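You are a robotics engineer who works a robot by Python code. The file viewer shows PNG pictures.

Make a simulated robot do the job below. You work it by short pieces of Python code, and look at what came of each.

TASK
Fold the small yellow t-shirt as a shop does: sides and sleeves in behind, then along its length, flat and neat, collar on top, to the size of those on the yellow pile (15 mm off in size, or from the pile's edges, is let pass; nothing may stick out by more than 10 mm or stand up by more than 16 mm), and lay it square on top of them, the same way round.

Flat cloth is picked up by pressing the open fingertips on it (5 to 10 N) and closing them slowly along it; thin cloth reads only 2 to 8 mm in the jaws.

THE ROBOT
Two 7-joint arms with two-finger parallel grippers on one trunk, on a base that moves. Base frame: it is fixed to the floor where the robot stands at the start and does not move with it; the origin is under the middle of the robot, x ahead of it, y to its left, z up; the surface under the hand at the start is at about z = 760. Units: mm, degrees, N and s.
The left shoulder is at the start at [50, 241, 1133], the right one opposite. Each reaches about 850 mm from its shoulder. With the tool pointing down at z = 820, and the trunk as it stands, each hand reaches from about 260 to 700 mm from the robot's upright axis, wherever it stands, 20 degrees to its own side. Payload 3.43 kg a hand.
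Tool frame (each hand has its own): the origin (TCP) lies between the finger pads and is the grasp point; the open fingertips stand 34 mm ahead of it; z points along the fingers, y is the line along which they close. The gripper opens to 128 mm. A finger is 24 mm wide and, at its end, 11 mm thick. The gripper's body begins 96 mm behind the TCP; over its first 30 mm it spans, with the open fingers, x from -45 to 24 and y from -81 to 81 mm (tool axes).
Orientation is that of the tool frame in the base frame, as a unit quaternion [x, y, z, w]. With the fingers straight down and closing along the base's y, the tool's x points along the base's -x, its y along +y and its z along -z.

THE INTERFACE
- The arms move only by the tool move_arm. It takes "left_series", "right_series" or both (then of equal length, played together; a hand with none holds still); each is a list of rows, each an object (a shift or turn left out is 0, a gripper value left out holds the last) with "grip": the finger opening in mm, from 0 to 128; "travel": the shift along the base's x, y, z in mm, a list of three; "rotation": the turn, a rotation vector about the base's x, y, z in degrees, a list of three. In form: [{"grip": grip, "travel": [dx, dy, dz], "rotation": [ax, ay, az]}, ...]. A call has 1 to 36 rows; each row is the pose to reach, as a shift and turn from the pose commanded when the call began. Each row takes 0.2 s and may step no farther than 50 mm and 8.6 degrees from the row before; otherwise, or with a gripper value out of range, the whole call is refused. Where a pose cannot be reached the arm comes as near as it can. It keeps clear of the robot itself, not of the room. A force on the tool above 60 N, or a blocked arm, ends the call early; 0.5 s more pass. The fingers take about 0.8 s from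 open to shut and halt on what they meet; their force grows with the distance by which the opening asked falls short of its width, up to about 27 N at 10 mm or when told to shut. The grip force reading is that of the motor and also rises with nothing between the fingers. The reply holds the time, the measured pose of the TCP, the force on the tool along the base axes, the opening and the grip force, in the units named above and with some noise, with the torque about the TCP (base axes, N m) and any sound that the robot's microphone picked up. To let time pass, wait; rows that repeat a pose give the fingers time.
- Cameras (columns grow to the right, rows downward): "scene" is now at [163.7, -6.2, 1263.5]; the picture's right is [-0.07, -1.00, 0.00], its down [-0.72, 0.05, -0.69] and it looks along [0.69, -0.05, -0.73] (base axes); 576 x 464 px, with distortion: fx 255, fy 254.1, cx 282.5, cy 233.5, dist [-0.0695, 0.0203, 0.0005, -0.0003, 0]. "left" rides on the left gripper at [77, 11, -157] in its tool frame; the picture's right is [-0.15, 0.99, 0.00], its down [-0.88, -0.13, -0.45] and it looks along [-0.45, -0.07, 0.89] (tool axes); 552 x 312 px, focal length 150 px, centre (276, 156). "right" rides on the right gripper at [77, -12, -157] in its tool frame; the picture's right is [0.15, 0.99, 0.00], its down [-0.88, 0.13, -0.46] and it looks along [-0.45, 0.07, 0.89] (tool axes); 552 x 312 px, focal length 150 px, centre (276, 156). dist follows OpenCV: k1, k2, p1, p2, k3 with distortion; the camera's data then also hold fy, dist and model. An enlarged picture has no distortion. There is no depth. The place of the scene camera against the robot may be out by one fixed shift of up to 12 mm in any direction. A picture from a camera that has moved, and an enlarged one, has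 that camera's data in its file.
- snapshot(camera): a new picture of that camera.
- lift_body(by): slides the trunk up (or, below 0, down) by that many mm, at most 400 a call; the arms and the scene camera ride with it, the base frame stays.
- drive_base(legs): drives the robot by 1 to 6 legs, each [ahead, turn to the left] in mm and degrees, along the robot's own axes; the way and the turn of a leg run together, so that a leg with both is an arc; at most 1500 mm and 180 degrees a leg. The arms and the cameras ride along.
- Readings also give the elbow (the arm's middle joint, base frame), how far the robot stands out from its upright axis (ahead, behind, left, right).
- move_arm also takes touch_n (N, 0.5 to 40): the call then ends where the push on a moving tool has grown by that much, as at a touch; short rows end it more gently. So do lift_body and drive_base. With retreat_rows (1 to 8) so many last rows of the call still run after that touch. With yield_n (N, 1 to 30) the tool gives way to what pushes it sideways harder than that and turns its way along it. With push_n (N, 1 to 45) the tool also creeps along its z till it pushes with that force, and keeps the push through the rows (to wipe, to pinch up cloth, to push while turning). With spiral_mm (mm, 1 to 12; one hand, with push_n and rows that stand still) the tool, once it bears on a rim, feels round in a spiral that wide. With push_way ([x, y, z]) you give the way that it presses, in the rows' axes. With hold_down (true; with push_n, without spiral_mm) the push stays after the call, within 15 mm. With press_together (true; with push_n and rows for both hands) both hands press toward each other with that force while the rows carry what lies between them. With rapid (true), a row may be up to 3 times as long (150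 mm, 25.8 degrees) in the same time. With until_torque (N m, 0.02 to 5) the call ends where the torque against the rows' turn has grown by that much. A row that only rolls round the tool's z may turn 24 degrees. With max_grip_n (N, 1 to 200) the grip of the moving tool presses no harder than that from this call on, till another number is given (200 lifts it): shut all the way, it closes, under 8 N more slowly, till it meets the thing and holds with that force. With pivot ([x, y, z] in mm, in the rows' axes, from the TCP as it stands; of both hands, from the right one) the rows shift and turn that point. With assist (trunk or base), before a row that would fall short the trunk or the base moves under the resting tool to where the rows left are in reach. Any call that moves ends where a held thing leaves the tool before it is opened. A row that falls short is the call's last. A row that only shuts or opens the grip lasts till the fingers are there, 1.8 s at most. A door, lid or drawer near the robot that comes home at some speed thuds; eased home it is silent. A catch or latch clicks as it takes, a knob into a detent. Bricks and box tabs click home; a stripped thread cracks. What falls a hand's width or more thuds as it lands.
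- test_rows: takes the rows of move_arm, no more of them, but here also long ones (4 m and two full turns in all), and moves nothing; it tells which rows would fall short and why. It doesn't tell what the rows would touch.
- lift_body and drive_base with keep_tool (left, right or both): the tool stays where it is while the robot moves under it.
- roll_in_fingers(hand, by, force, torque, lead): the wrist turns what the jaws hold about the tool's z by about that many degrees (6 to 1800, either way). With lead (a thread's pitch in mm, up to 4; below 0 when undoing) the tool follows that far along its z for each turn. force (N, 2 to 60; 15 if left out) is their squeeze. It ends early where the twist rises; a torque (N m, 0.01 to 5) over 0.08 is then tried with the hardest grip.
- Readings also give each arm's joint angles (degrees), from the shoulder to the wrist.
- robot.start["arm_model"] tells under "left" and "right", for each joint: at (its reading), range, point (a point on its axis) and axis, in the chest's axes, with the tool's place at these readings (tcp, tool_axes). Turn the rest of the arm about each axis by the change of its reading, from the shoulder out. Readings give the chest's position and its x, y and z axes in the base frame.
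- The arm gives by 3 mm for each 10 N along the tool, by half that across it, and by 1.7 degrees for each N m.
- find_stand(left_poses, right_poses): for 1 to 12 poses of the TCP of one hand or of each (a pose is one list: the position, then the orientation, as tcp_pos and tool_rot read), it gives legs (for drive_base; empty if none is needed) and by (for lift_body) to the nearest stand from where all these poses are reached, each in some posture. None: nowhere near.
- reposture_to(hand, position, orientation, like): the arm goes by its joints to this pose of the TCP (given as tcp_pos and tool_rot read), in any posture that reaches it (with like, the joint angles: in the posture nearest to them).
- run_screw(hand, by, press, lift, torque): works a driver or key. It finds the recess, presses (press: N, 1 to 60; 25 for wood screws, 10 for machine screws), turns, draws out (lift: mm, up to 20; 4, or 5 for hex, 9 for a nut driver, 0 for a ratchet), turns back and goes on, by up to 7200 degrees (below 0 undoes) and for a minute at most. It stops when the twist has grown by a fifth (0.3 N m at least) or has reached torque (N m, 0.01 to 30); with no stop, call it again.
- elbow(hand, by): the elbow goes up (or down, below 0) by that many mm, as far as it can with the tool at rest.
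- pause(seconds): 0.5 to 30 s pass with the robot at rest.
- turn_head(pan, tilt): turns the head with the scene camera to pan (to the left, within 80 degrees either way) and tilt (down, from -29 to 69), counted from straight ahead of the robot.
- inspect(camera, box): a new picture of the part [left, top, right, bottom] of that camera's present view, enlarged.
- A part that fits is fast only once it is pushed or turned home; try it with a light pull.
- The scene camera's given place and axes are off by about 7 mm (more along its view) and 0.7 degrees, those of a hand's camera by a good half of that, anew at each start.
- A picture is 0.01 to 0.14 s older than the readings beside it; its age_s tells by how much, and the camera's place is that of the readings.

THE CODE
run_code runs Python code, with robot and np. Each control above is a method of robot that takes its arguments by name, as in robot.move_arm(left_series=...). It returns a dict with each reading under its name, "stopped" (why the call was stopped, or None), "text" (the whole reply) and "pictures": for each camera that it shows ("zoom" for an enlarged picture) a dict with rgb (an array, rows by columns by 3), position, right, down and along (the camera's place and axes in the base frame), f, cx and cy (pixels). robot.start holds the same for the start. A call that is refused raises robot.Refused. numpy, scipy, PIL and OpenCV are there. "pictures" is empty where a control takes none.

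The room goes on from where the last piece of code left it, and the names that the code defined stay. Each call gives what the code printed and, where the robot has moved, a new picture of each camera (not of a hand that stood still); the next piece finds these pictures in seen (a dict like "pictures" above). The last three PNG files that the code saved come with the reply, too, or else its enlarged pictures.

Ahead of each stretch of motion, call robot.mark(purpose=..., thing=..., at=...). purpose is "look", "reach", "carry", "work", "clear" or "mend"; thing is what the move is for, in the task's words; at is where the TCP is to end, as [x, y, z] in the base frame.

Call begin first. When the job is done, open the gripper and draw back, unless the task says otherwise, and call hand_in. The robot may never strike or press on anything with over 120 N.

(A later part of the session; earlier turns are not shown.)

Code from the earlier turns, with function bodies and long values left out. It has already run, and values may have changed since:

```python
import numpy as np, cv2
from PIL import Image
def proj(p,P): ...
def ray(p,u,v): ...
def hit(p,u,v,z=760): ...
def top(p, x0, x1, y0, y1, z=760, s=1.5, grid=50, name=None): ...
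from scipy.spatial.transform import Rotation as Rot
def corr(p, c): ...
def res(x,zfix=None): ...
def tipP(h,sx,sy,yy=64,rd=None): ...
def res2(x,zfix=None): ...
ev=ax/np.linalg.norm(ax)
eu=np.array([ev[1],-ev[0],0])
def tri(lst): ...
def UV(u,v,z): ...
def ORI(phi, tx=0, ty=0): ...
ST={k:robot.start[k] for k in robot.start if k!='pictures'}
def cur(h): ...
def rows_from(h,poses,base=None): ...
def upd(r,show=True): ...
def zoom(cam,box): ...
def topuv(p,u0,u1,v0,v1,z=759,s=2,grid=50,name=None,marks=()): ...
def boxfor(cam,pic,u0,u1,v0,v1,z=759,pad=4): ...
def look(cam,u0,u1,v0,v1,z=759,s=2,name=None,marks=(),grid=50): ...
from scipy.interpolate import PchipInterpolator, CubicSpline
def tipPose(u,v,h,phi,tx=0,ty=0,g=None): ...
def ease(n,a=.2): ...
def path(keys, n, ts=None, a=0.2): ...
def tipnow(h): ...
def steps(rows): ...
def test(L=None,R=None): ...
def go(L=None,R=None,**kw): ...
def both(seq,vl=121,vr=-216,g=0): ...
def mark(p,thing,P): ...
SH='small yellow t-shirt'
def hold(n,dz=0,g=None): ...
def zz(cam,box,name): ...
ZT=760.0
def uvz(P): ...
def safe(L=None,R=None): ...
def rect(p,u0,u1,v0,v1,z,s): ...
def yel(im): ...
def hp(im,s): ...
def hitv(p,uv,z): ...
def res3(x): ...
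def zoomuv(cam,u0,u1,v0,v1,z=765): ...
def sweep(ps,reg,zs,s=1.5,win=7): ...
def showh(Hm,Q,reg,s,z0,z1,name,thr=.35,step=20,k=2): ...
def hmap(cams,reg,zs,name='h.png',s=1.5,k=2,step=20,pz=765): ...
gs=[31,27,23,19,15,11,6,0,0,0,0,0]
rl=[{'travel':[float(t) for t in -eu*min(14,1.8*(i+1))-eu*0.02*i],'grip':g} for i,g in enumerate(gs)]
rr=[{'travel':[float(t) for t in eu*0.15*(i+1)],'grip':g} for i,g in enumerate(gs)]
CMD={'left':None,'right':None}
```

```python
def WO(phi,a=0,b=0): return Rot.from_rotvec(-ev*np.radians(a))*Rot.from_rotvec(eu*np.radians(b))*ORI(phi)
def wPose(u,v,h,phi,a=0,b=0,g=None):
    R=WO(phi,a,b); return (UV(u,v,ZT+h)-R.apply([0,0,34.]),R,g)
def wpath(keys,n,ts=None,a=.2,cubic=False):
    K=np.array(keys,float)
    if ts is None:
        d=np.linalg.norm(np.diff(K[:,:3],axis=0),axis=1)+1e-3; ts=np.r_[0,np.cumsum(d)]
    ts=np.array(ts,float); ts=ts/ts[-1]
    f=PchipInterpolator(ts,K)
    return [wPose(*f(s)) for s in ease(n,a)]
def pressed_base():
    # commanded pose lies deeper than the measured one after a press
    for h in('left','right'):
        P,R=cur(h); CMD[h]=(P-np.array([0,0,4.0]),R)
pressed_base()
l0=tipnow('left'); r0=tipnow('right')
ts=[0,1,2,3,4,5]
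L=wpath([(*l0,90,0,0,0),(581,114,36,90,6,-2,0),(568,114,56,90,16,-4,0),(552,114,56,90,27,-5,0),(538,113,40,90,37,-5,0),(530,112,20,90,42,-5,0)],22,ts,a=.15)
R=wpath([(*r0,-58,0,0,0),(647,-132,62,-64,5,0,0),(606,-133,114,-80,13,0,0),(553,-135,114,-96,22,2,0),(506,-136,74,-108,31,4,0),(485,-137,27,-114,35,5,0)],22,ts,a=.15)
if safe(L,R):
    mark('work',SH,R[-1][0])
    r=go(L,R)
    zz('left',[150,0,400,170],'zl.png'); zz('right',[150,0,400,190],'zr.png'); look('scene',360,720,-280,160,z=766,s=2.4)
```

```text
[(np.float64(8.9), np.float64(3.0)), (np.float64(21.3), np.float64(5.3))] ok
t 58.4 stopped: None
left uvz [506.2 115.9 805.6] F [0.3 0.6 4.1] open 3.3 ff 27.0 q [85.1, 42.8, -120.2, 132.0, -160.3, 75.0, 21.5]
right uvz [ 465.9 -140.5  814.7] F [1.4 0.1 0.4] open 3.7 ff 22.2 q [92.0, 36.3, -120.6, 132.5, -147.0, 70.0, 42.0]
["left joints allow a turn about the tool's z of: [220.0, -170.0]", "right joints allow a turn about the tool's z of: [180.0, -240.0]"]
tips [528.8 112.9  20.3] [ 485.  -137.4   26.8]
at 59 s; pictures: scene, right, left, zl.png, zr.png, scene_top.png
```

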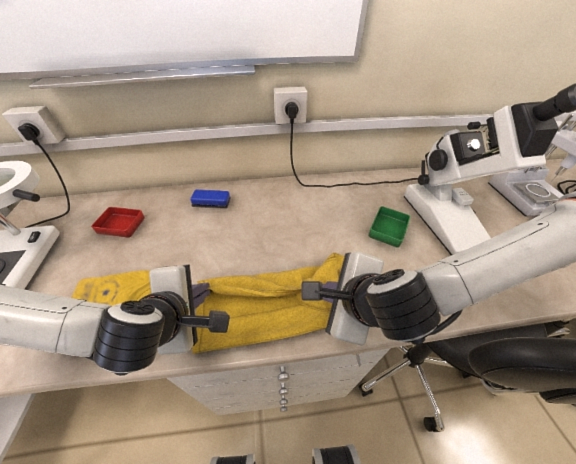

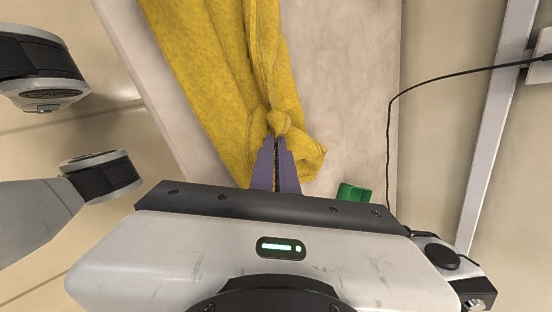

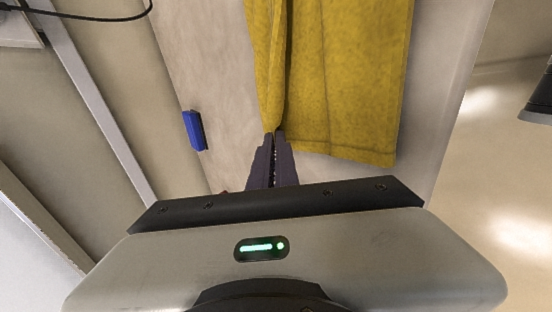

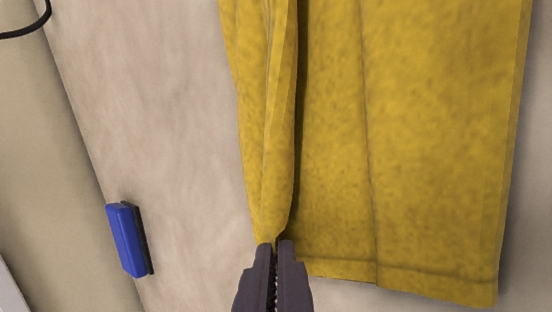

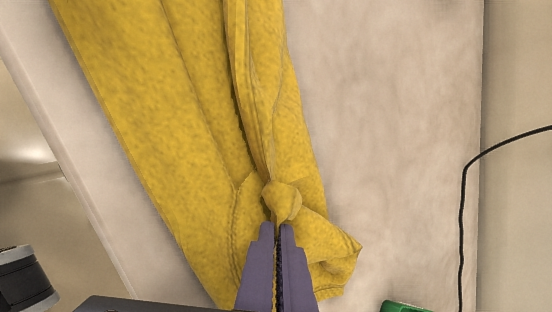

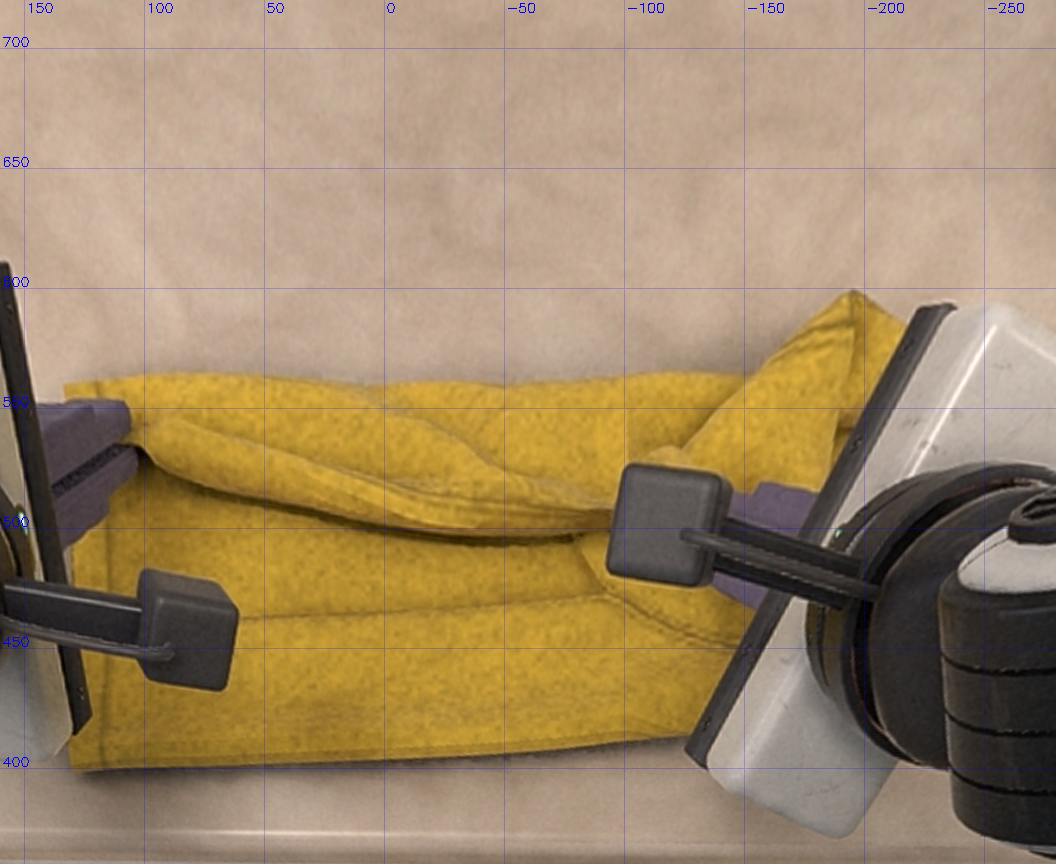

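```python
qa=zz('right',[215,80,345,195],'zr.png'); qb=zz('scene',[270,235,370,315],'zs.png'); qc=zz('scene',[185,250,325,360],'zs2.png')
ps,Hm,Q=hmap(['scene','left','right'],(370,640,-280,160),np.arange(758,815,1.0),s=1.25)
zz('right',[215,80,345,195],'zr.png'); zz('scene',[270,235,370,315],'zs.png');
```

```text
at 59 s; pictures: h.png, zr.png, zs.png
```

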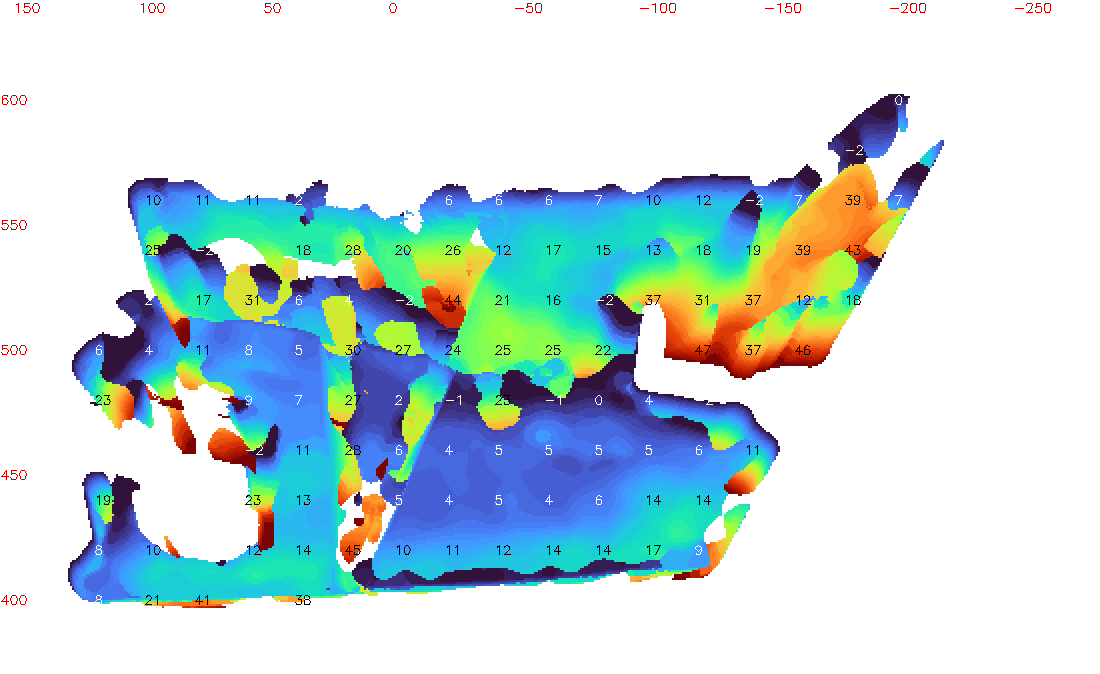

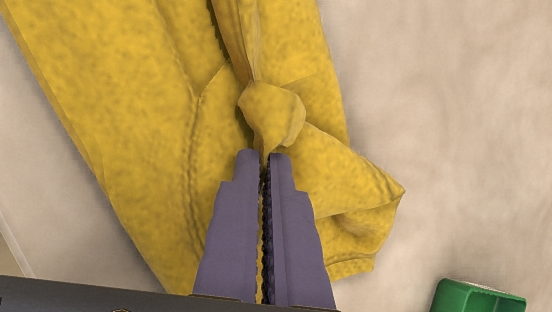

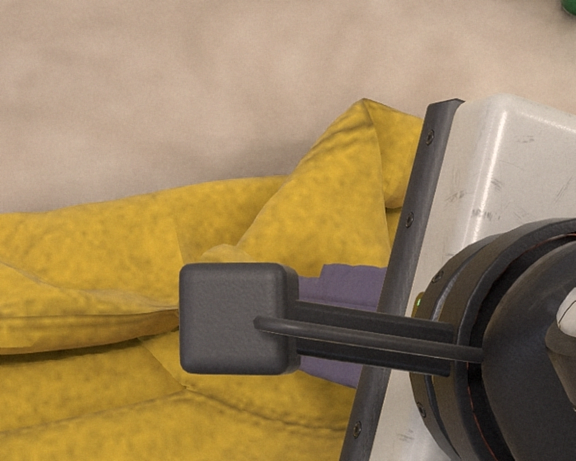

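```python
print('cusp',uvz(tri([(qa,(403,192)),(qb,(362,98))])))
for nm,uv,z in(('necktip',(373,270),764),('collar',(374,256),764),('sleeve1 low corner',(228,62),768),('armpit1',(189,92),767),('far edge',(345,120),768),('far edge',(320,10),768),('near edge',(160,283),768),('near edge',(8,10),768)):
    print(nm,uvz(hit(qa,*uv,z)))
zz('right',[250,120,340,200],'zr.png'); zz('left',[215,0,335,150],'zl.png'); zz('scene',[190,255,330,330],'zs.png');
```

```text
cusp [ 573.4 -184.1   38.6]
necktip [ 566. -252.    4.]
collar [ 569.6 -241.6    4. ]
sleeve1 low corner [494.9 -82.1   8. ]
armpit1 [469.4 -90.3   7. ]
far edge [ 564.4 -135.7    8. ]
far edge [562.3 -69.4   8. ]
near edge [ 419.8 -176.3    8. ]
near edge [407.7 -40.4   8. ]
at 59 s; pictures: zr.png, zl.png, zs.png
```

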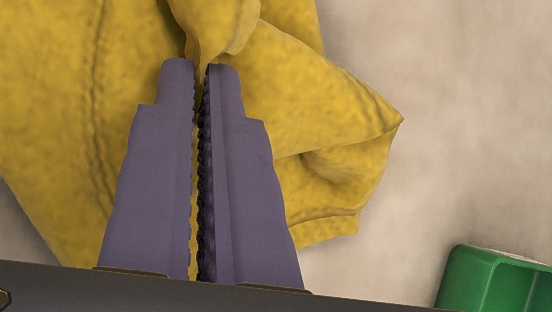

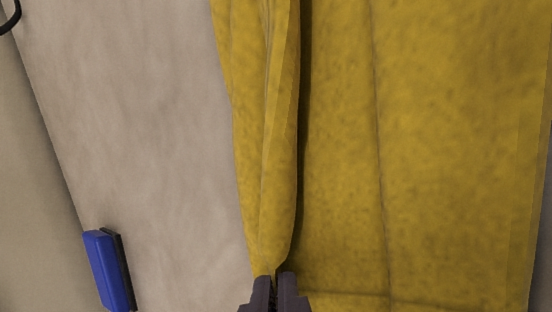

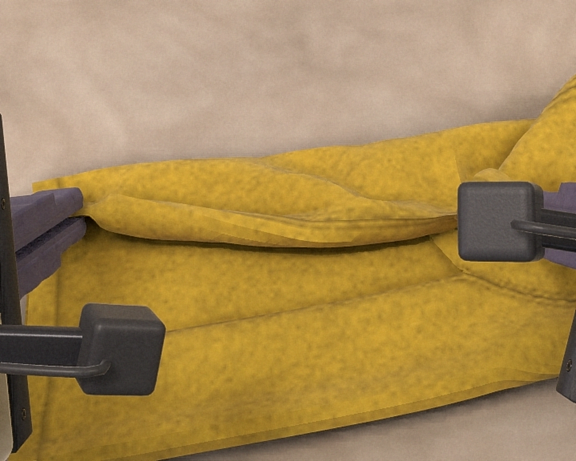

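```python
l0=tipnow('left'); r0=tipnow('right')
L=wpath([(530,112,20,90,42,-5,0),(545,113,33,90,34,-5,0),(563,114,37,90,24,-4,0)],9,[0,1,2],a=.25)
R=wpath([(485,-137,27,-114,35,5,0),(530,-135,72,-104,26,2,0),(588,-131,88,-86,14,-6,0)],9,[0,1,2],a=.25)
if safe(L,R):
    mark('mend',SH,R[-1][0])
    r=go(L,R)
    zz('left',[150,0,400,170],'zl.png'); zz('right',[150,20,400,210],'zr.png'); look('scene',360,720,-280,160,z=766,s=2.4)
```

```text
[(np.float64(7.4), np.float64(3.0)), (np.float64(20.8), np.float64(7.2))] ok
t 61.0 stopped: None
left uvz [547.9 117.3 828.8] F [-0.9  0.8  2.4] open 3.3 ff 26.7 q [96.3, 41.6, -114.8, 117.3, -121.0, 63.0, -1.3]
right uvz [ 580.  -127.6  881.3] F [-3.7 -0.2 -0.7] open 3.7 ff 21.8 q [104.9, 18.2, -114.1, 91.1, -91.3, 71.2, -24.5]
["left joints allow a turn about the tool's z of: [180.0, -220.0]", "right joints allow a turn about the tool's z of: [190.0, -140.0]"]
tips [561.6 114.8  37.8] [ 588.1 -131.3   88.5]
at 61 s; pictures: scene, right, left, zl.png, zr.png, scene_top.png
```

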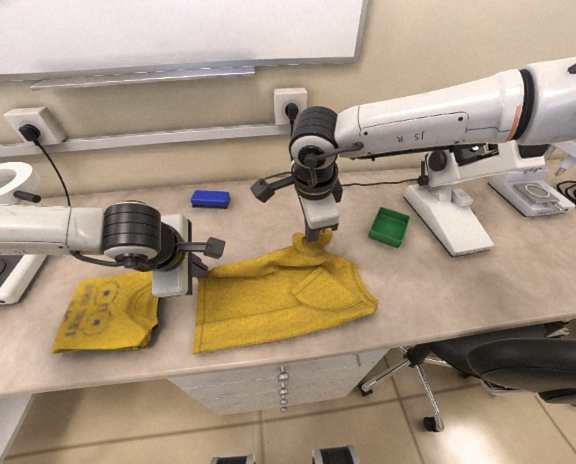

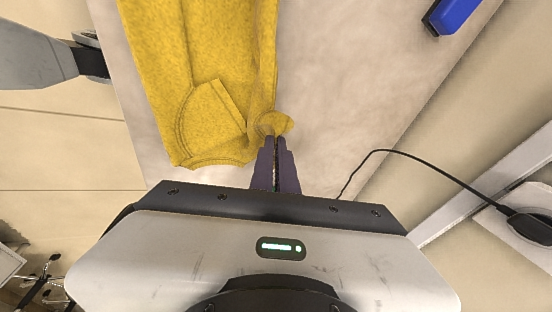

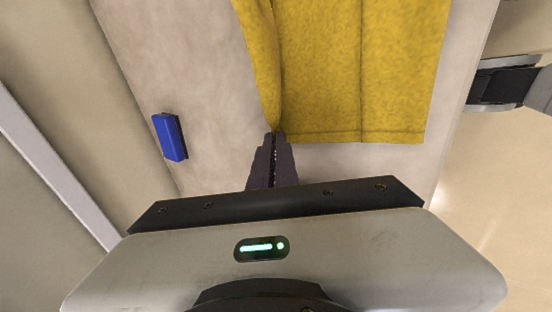

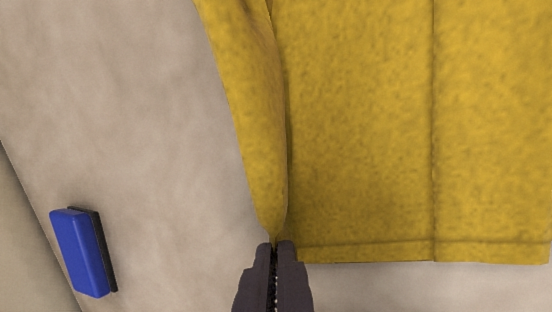

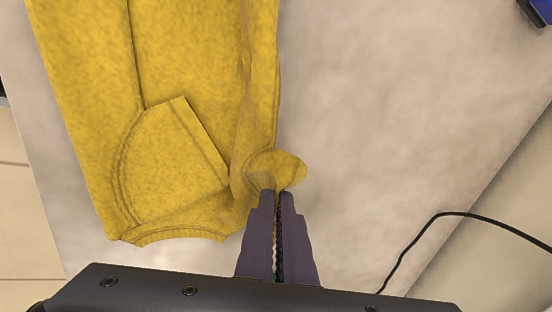

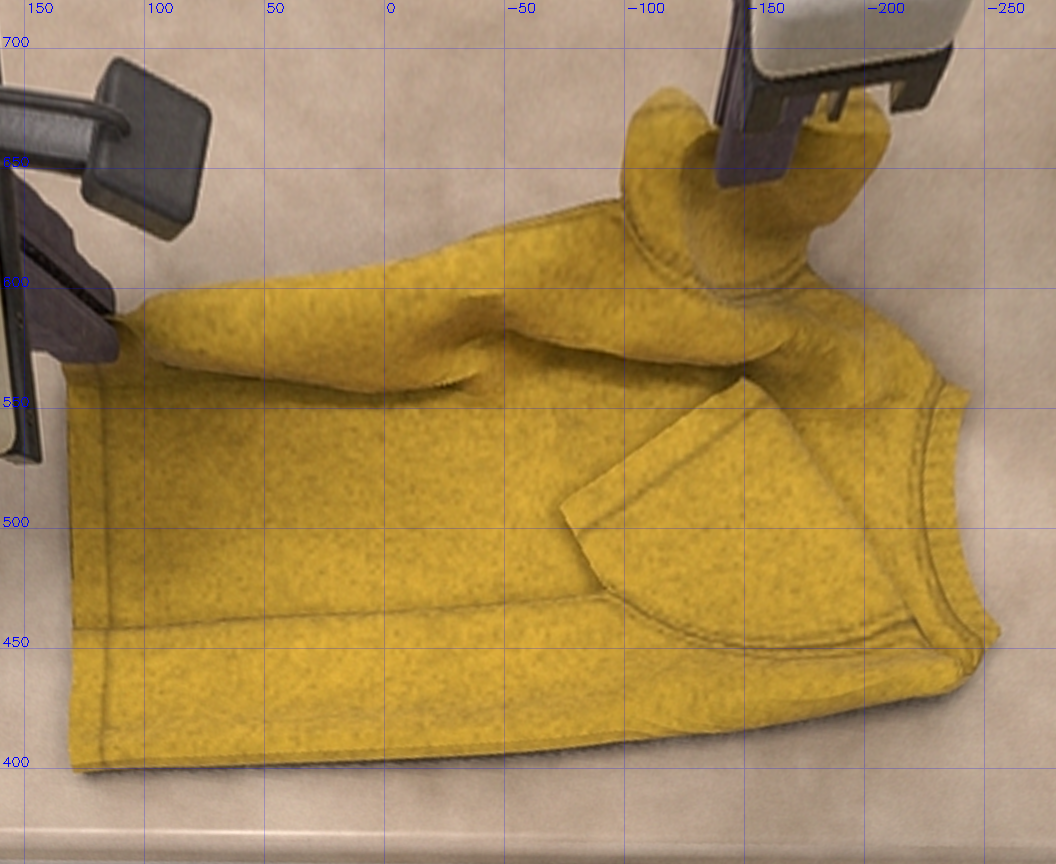

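```python
L=wpath([(563,114,37,90,24,-4,0),(555,114,35,90,32,-5,0),(546,114,29,90,40,-5,0),(541,114,20,90,45,-5,0)],11,[0,1,2,3],a=.22)
R=wpath([(588,-131,88,-86,14,-6,0),(545,-133,85,-99,25,0,0),(512,-134,54,-111,34,4,0),(498,-134,27,-116,40,5,0)],11,[0,1,2,3],a=.22)
if safe(L,R):
    mark('work',SH,R[-1][0])
    r=go(L,R)
    zz('left',[150,0,400,170],'zl.png'); zz('right',[170,20,400,210],'zr.png'); look('scene',360,720,-280,160,z=766,s=2.4)
```

```text
[(np.float64(5.8), np.float64(2.9)), (np.float64(19.6), np.float64(6.3))] ok
t 63.8 stopped: None
left uvz [515.9 117.9 804.6] F [-0.1  1.1  3.1] open 3.0 ff 27.4 q [92.3, 38.2, -130.1, 130.8, -163.2, 72.9, 30.1]
right uvz [ 476.6 -137.9  813.1] F [-1.2  0.  -0.2] open 3.7 ff 22.6 q [90.9, 34.3, -123.3, 131.9, -155.2, 72.0, 48.7]
["left joints allow a turn about the tool's z of: [220.0, -150.0]", "right joints allow a turn about the tool's z of: [160.0, -250.0]"]
tips [539.6 114.8  20.4] [ 498.2 -134.9   27. ]
at 64 s; pictures: scene, right, left, zl.png, zr.png, scene_top.png
```

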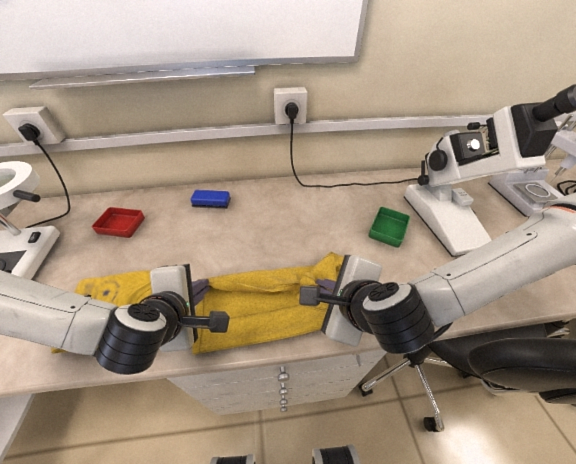

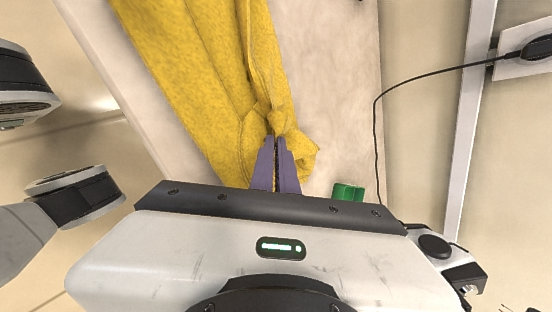

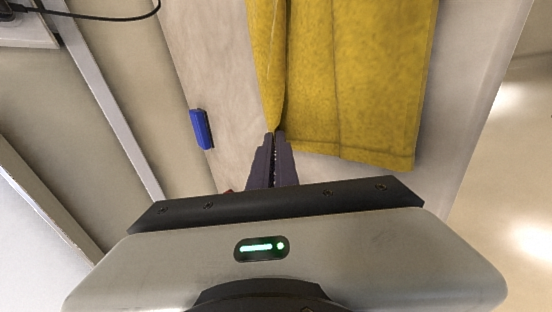

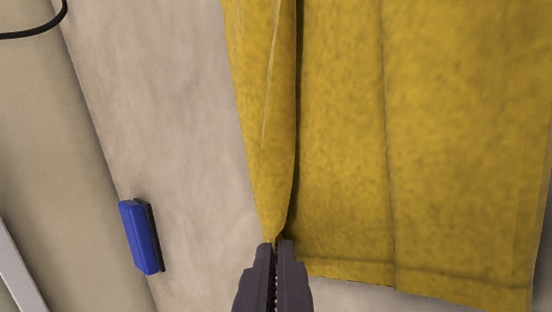

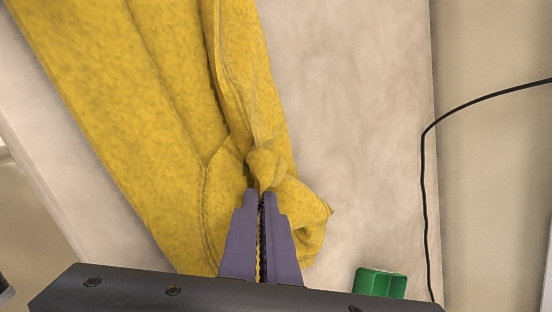

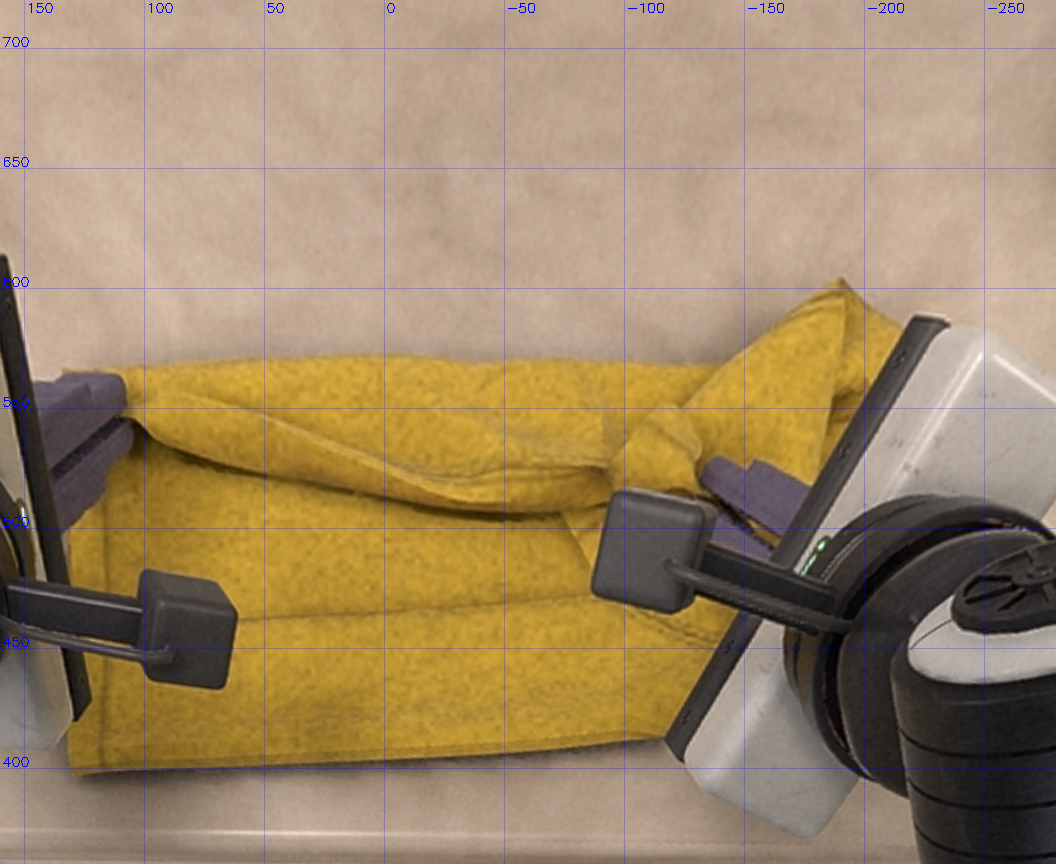

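```python
L=[wPose(540.5,114,22,90,45,-5,12),wPose(540,114,24,90,45,-5,22),wPose(539,114,25,90,45,-5,26),wPose(537,114,26,90,44,-5,26)]+wpath([(537,114,26,90,44,-5,26),(515,114,32,90,38,-5,26),(498,116,55,90,27,-4,30),(495,150,130,90,8,0,40)],11,[0,1,2,4],a=.25)
R=[wPose(497.5,-134,29,-116,40,5,12),wPose(497,-134,32,-116,40,5,22),wPose(496,-134,33,-116,40,5,28),wPose(494,-133,34,-116,39,5,28)]+wpath([(494,-133,34,-116,39,5,28),(474,-127,42,-116,33,5,28),(460,-126,68,-112,22,4,30),(490,-215,135,-92,5,0,40)],11,[0,1,2,4.3],a=.25)
if safe(L,R):
    mark('clear',SH,R[-1][0])
    r=go(L,R)
    reg=(370,650,-280,160)
    ps,Hm,Q=hmap(['scene','left','right'],reg,np.arange(758,810,1.0),s=1.25)
    topuv(ps[0],*reg,z=768,s=2.5,name='scene_top.png'); Image.fromarray(ps[2]['rgb']).save('zr.png')
```

```text
[(np.float64(20.7), np.float64(5.7)), (np.float64(30.8), np.float64(6.5))] ok
t 67.4 stopped: None
left uvz [489.  150.5 924.6] F [-1.4  1.1  1. ] open 38.1 ff 0.0 q [117.5, 44.9, -117.1, 119.4, -83.7, 72.4, -16.5]
right uvz [ 486.8 -215.3  929.2] F [-0.4 -0.4 -0.6] open 39.6 ff 0.2 q [112.0, 43.0, -110.9, 111.4, -81.1, 77.0, -27.0]
["left joints allow a turn about the tool's z of: [150.0, -190.0]", "right joints allow a turn about the tool's z of: [200.0, -140.0]"]
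tips [493.5 150.3 130.9] [ 489.6 -215.3  135.3]
at 67 s; pictures: scene, right, left, h.png, scene_top.png, zr.png
```

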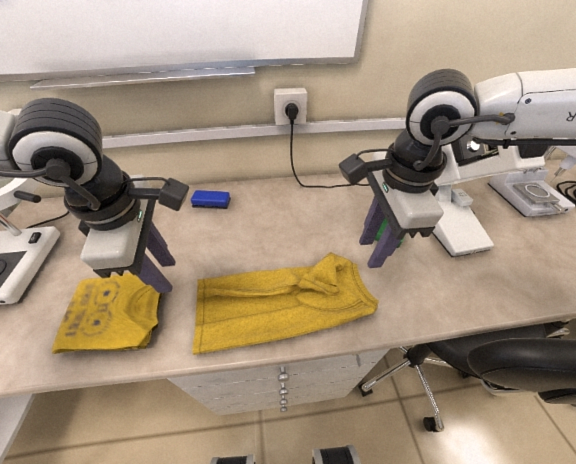

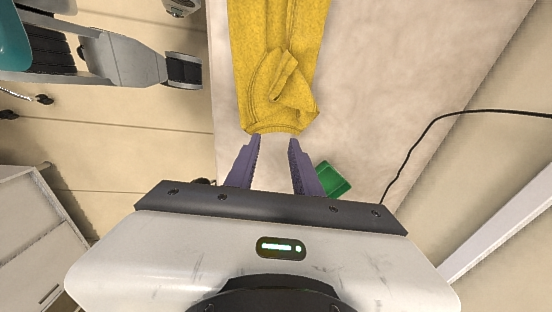

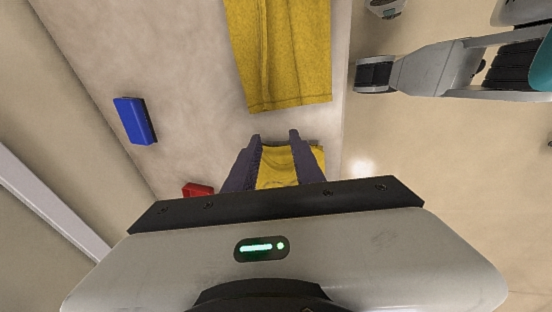

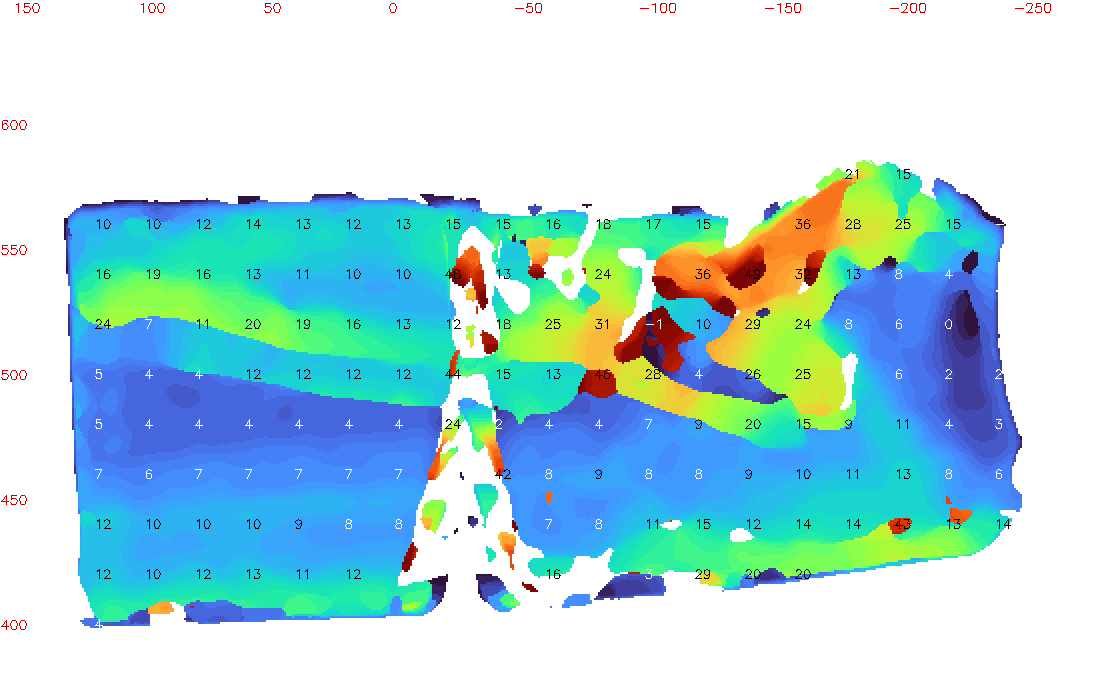

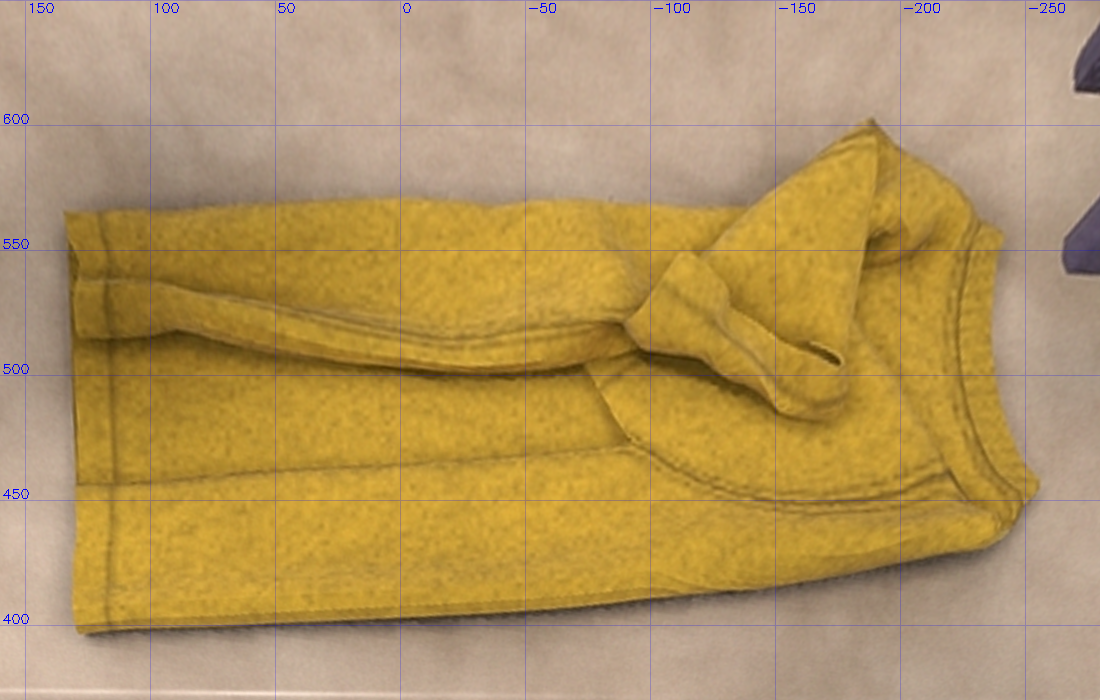

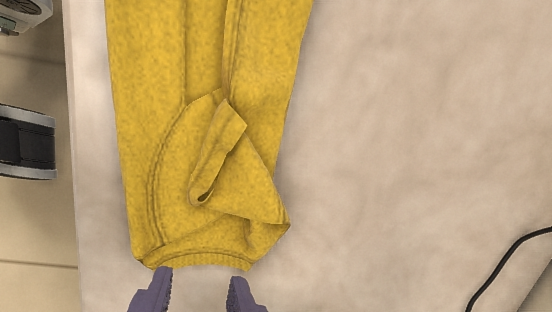

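```python
qa=zz('right',[245,35,335,140],'zr.png'); qb=zz('scene',[285,245,385,325],'zs.png'); qc=zz('left',[215,20,345,125],'zl.png')
for p,n in((qa,'zr.png'),(qb,'zs.png'),(qc,'zl.png')):
    print(p['rgb'].shape); Image.fromarray(p['rgb']).resize((p['rgb'].shape[1]*2,p['rgb'].shape[0]*2),Image.LANCZOS).save(n)
```

```text
(312, 552, 3)
(461, 576, 3)
(312, 552, 3)
at 67 s; pictures: zr.png, zs.png, zl.png
```

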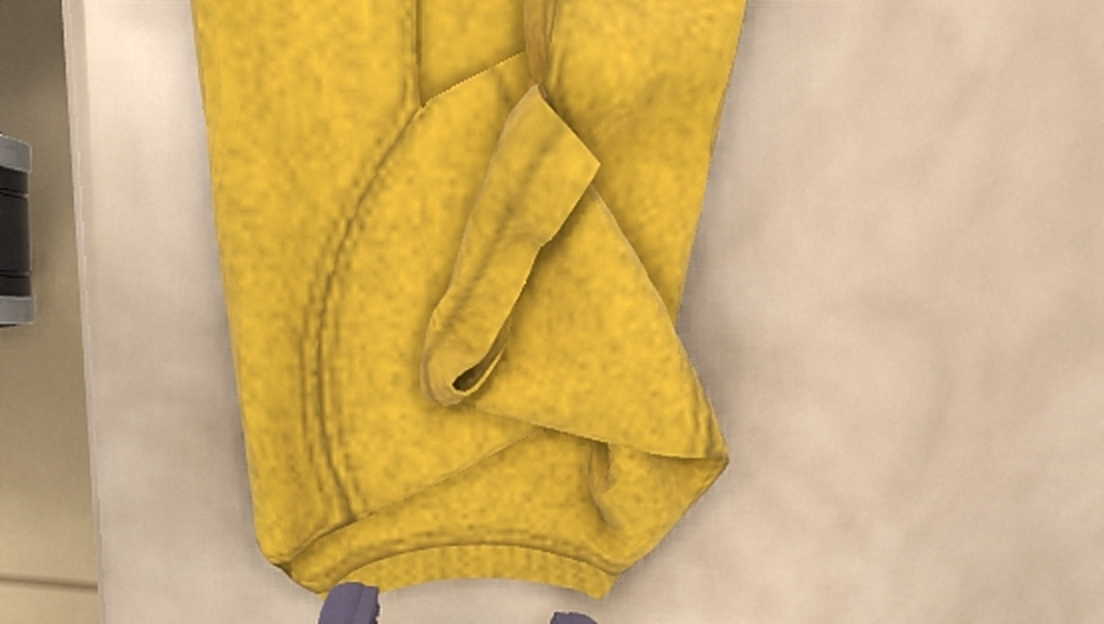

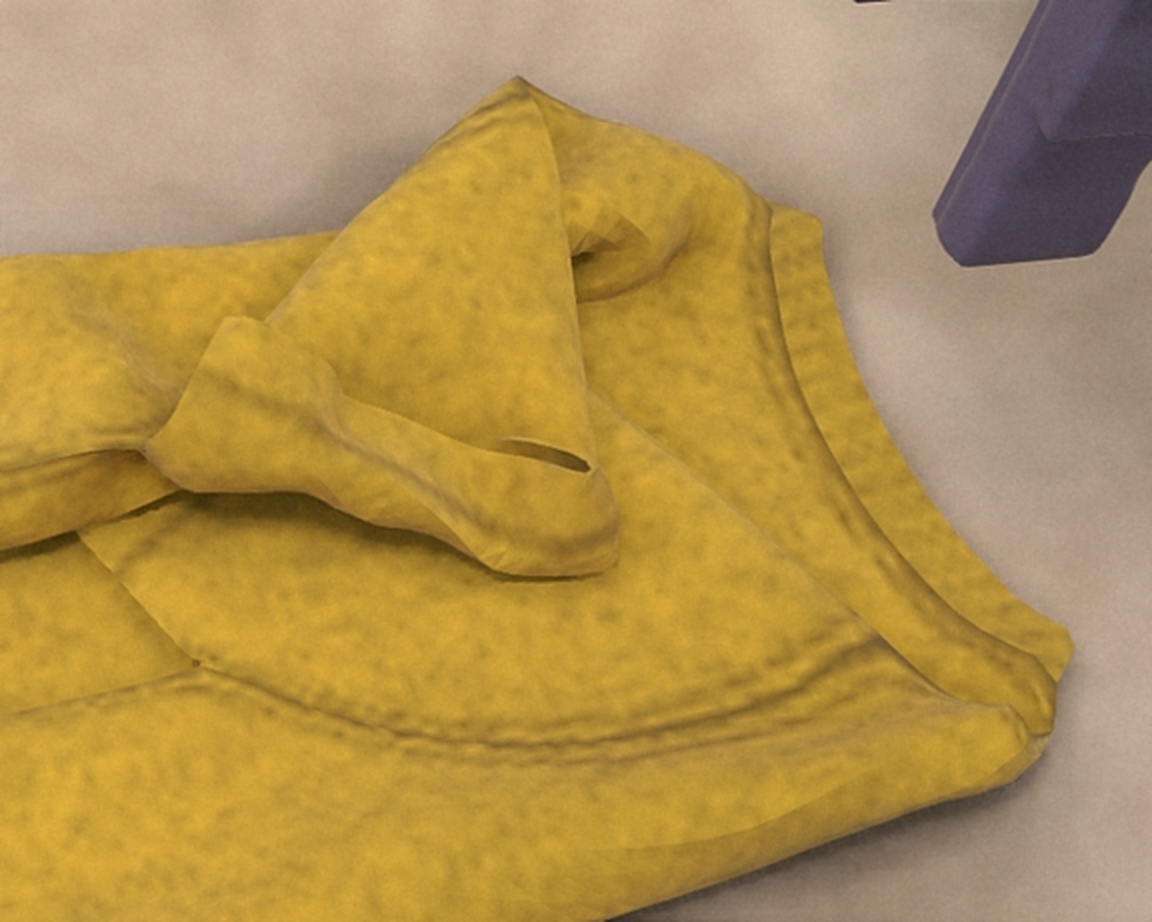

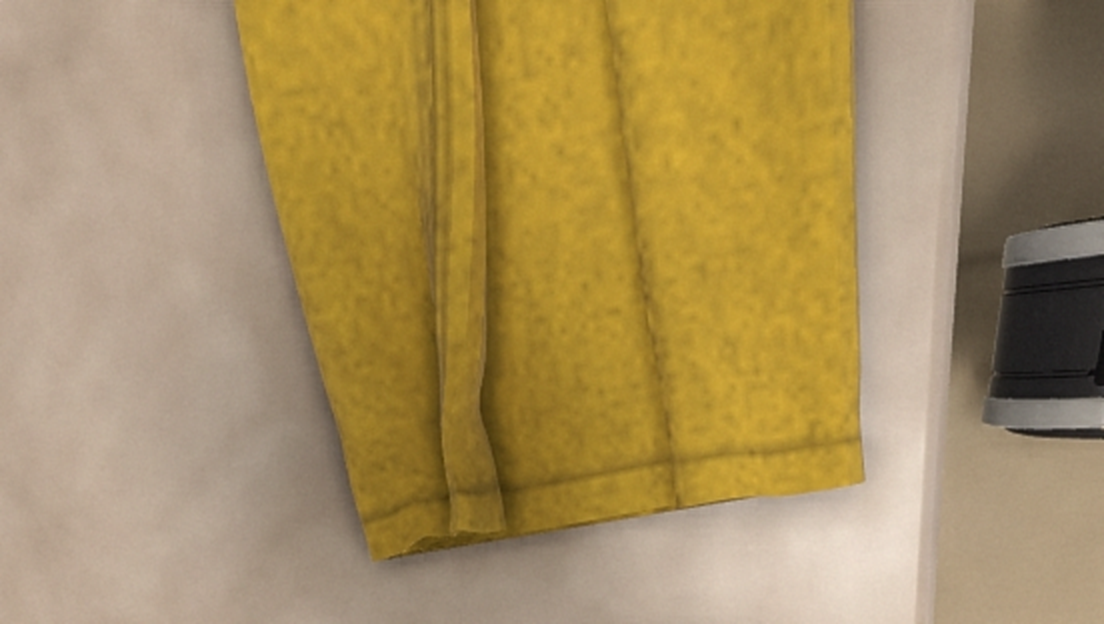

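```python
for nm,a_,b_ in (('cusp',(727,461),(519,76)),('lowcorner',(600,163),(230,318)),('armpit',(537,86),(147,447)),('cuffmid',(541,246),(340,395)),('necktip',(603,598),(820,220)),('tipopen',(452,386),(592,468))):
    print(nm,uvz(tri([(qa,np.array(a_)/2),(qb,np.array(b_)/2)])))
def spread(pu,pv,ph,phi,dirdeg,gs,gap=3.2,amax=7):
    # pin finger's outer corner at (pu,pv,ph); the other finger moves along dirdeg (table frame)
    d=np.cos(np.radians(dirdeg))*eu+np.sin(np.radians(dirdeg))*ev; out=[]
    for g in gs:
        gp=gap(g) if callable(gap) else gap
        al=np.clip(np.degrees(np.arcsin(np.clip(gp/(g+9),-1,1))),-amax,amax)
        ax_=np.cross(d,[0,0,1.]); Rt=Rot.from_rotvec(ax_*np.radians(al)); R=Rt*ORI(phi)
        c=UV(pu,pv,ZT+ph)+Rt.apply(d)*(g/2+9)
        out.append((c-R.apply([0,0,34.]),R,g))
    return out
def joinpath(h,goal,n,lift=40,g=None,a=.25,via=None):
    P0,R0=CMD[h] or cur(h); P1,R1,g1=goal; g0=ST[h+'_opening']
    rv=(R1*R0.inv()).as_rotvec(); out=[]
    C=[P0]+([P0+(P1-P0)*.3] if via is None else via)+[P1+np.array([0,0,lift]),P1]
    from math import comb
    for s in ease(n,a):
        m=len(C)-1; P=sum(comb(m,k)*(1-s)**(m-k)*s**k*C[k] for k in range(m+1))
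        w=min(1,s/.85); out.append((P,Rot.from_rotvec(rv*w)*R0,g0+(g1-g0)*min(1,s/.55)))
    return out
S=spread(559,102,2.8,90,180,[0]+list(range(6,80,6)))
print(S[0][1].as_matrix()[:,2]@eu)
top0=(S[0][0]+np.array([0,0,8]),S[0][1],0)
L=joinpath('left',top0,11,lift=50)+[(S[0][0]+np.array([0,0,3.5]),S[0][1],0),S[0]]
if safe(L):
    mark('mend',SH,S[0][0]); r=go(L)
    zz('left',[200,60,360,180],'zl.png')
```

```text
cusp [ 587.3 -183.4   26.8]
lowcorner [ 523.3 -105.9   46.2]
armpit [505.6 -88.1  32.3]
cuffmid [ 512.7 -126.9   31. ]
necktip [ 560.4 -245.3    0.6]
tipopen [ 490.  -169.3   32.6]
-0.12186934340514753
[(np.float64(18.4), np.float64(2.1))] ok
t 70.3 stopped: None
left uvz [552.8 103.  799. ] F [0.7 0.9 3.8] open 0.0 ff 20.8 q [95.7, 25.0, -117.5, 82.4, -74.1, 70.1, -35.0]
right uvz [ 486.7 -215.4  929. ] F [-0.9 -0.8 -0.2] open 39.6 ff 0.0 q [112.0, 43.0, -110.9, 111.4, -81.1, 77.0, -26.8]
["left joints allow a turn about the tool's z of: [130.0, -220.0]"]
tips [548.4 102.9   5.3] [ 489.5 -215.4  135.1]
at 70 s; pictures: scene, left, zl.png
```

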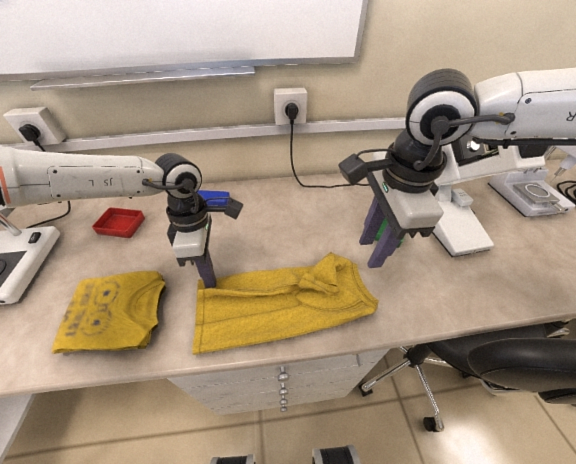

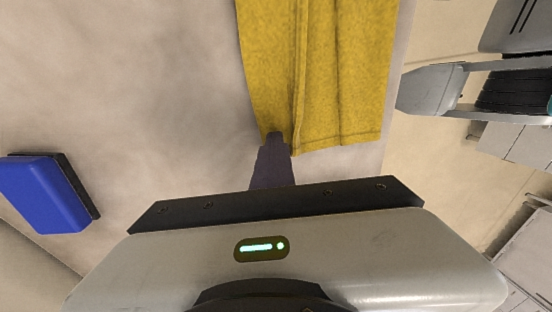

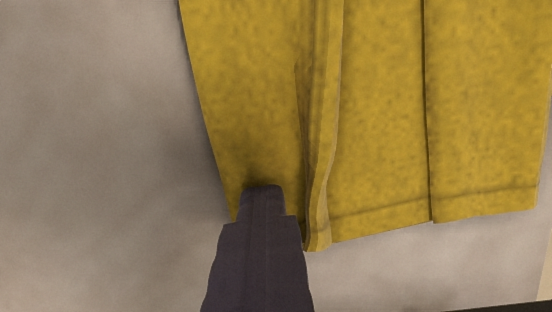

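```python
S=spread(559,102,2.0,90,180,list(range(6,80,6))+[78])
if safe(S):
    mark('mend',SH,S[-1][0]); r=go(S)
    zz('left',[190,20,400,180],'zl.png'); look('scene',370,650,-280,160,z=768,s=2.5)
```

```text
[(np.float64(3.8), np.float64(1.2))] ok
t 73.8 stopped: None
left uvz [510.7 103.4 800. ] F [1.6 0.8 3.9] open 77.3 ff 0.2 q [99.3, 29.7, -120.2, 99.2, -83.0, 64.4, -21.4]
right uvz [ 486.6 -215.4  929. ] F [-1.2 -1.2 -0.1] open 39.6 ff 0.1 q [112.0, 43.0, -110.9, 111.4, -81.1, 77.0, -26.8]
["left joints allow a turn about the tool's z of: [150.0, -200.0]"]
tips [509.2 103.4   6. ] [ 489.4 -215.4  135.1]
at 74 s; pictures: scene, left, zl.png, scene_top.png
```

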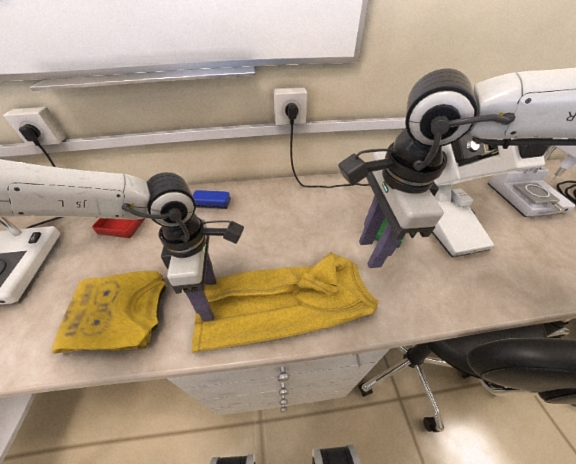

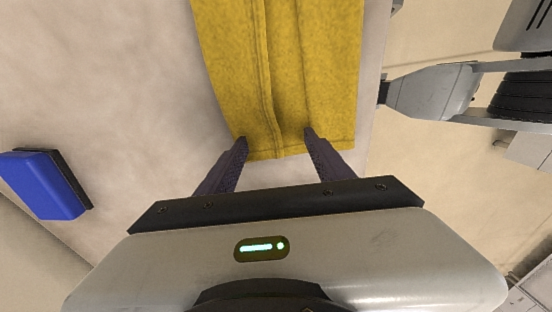

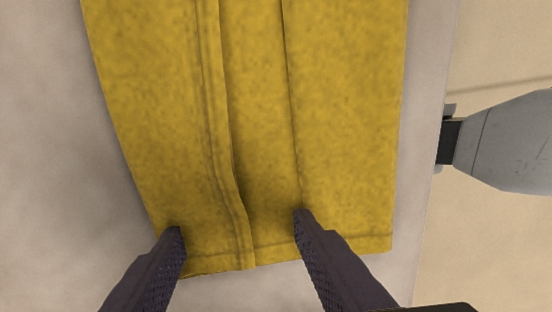

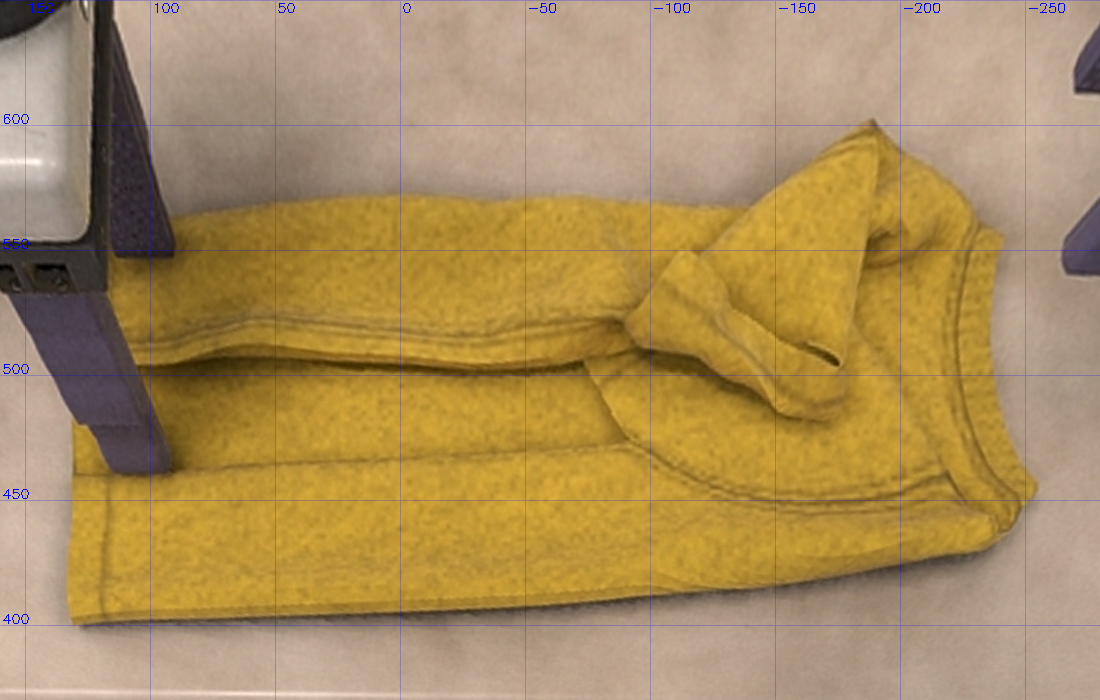

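```python
reg=(380,620,-40,150)
ps,Hm,Q=hmap(['scene','left'],reg,np.arange(758,795,.5),s=2,k=2,step=10)
zz('left',[230,90,330,170],'zl.png'); zz('scene',[200,255,310,320],'zs.png');
```

```text
at 74 s; pictures: h.png, zl.png, zs.png
```

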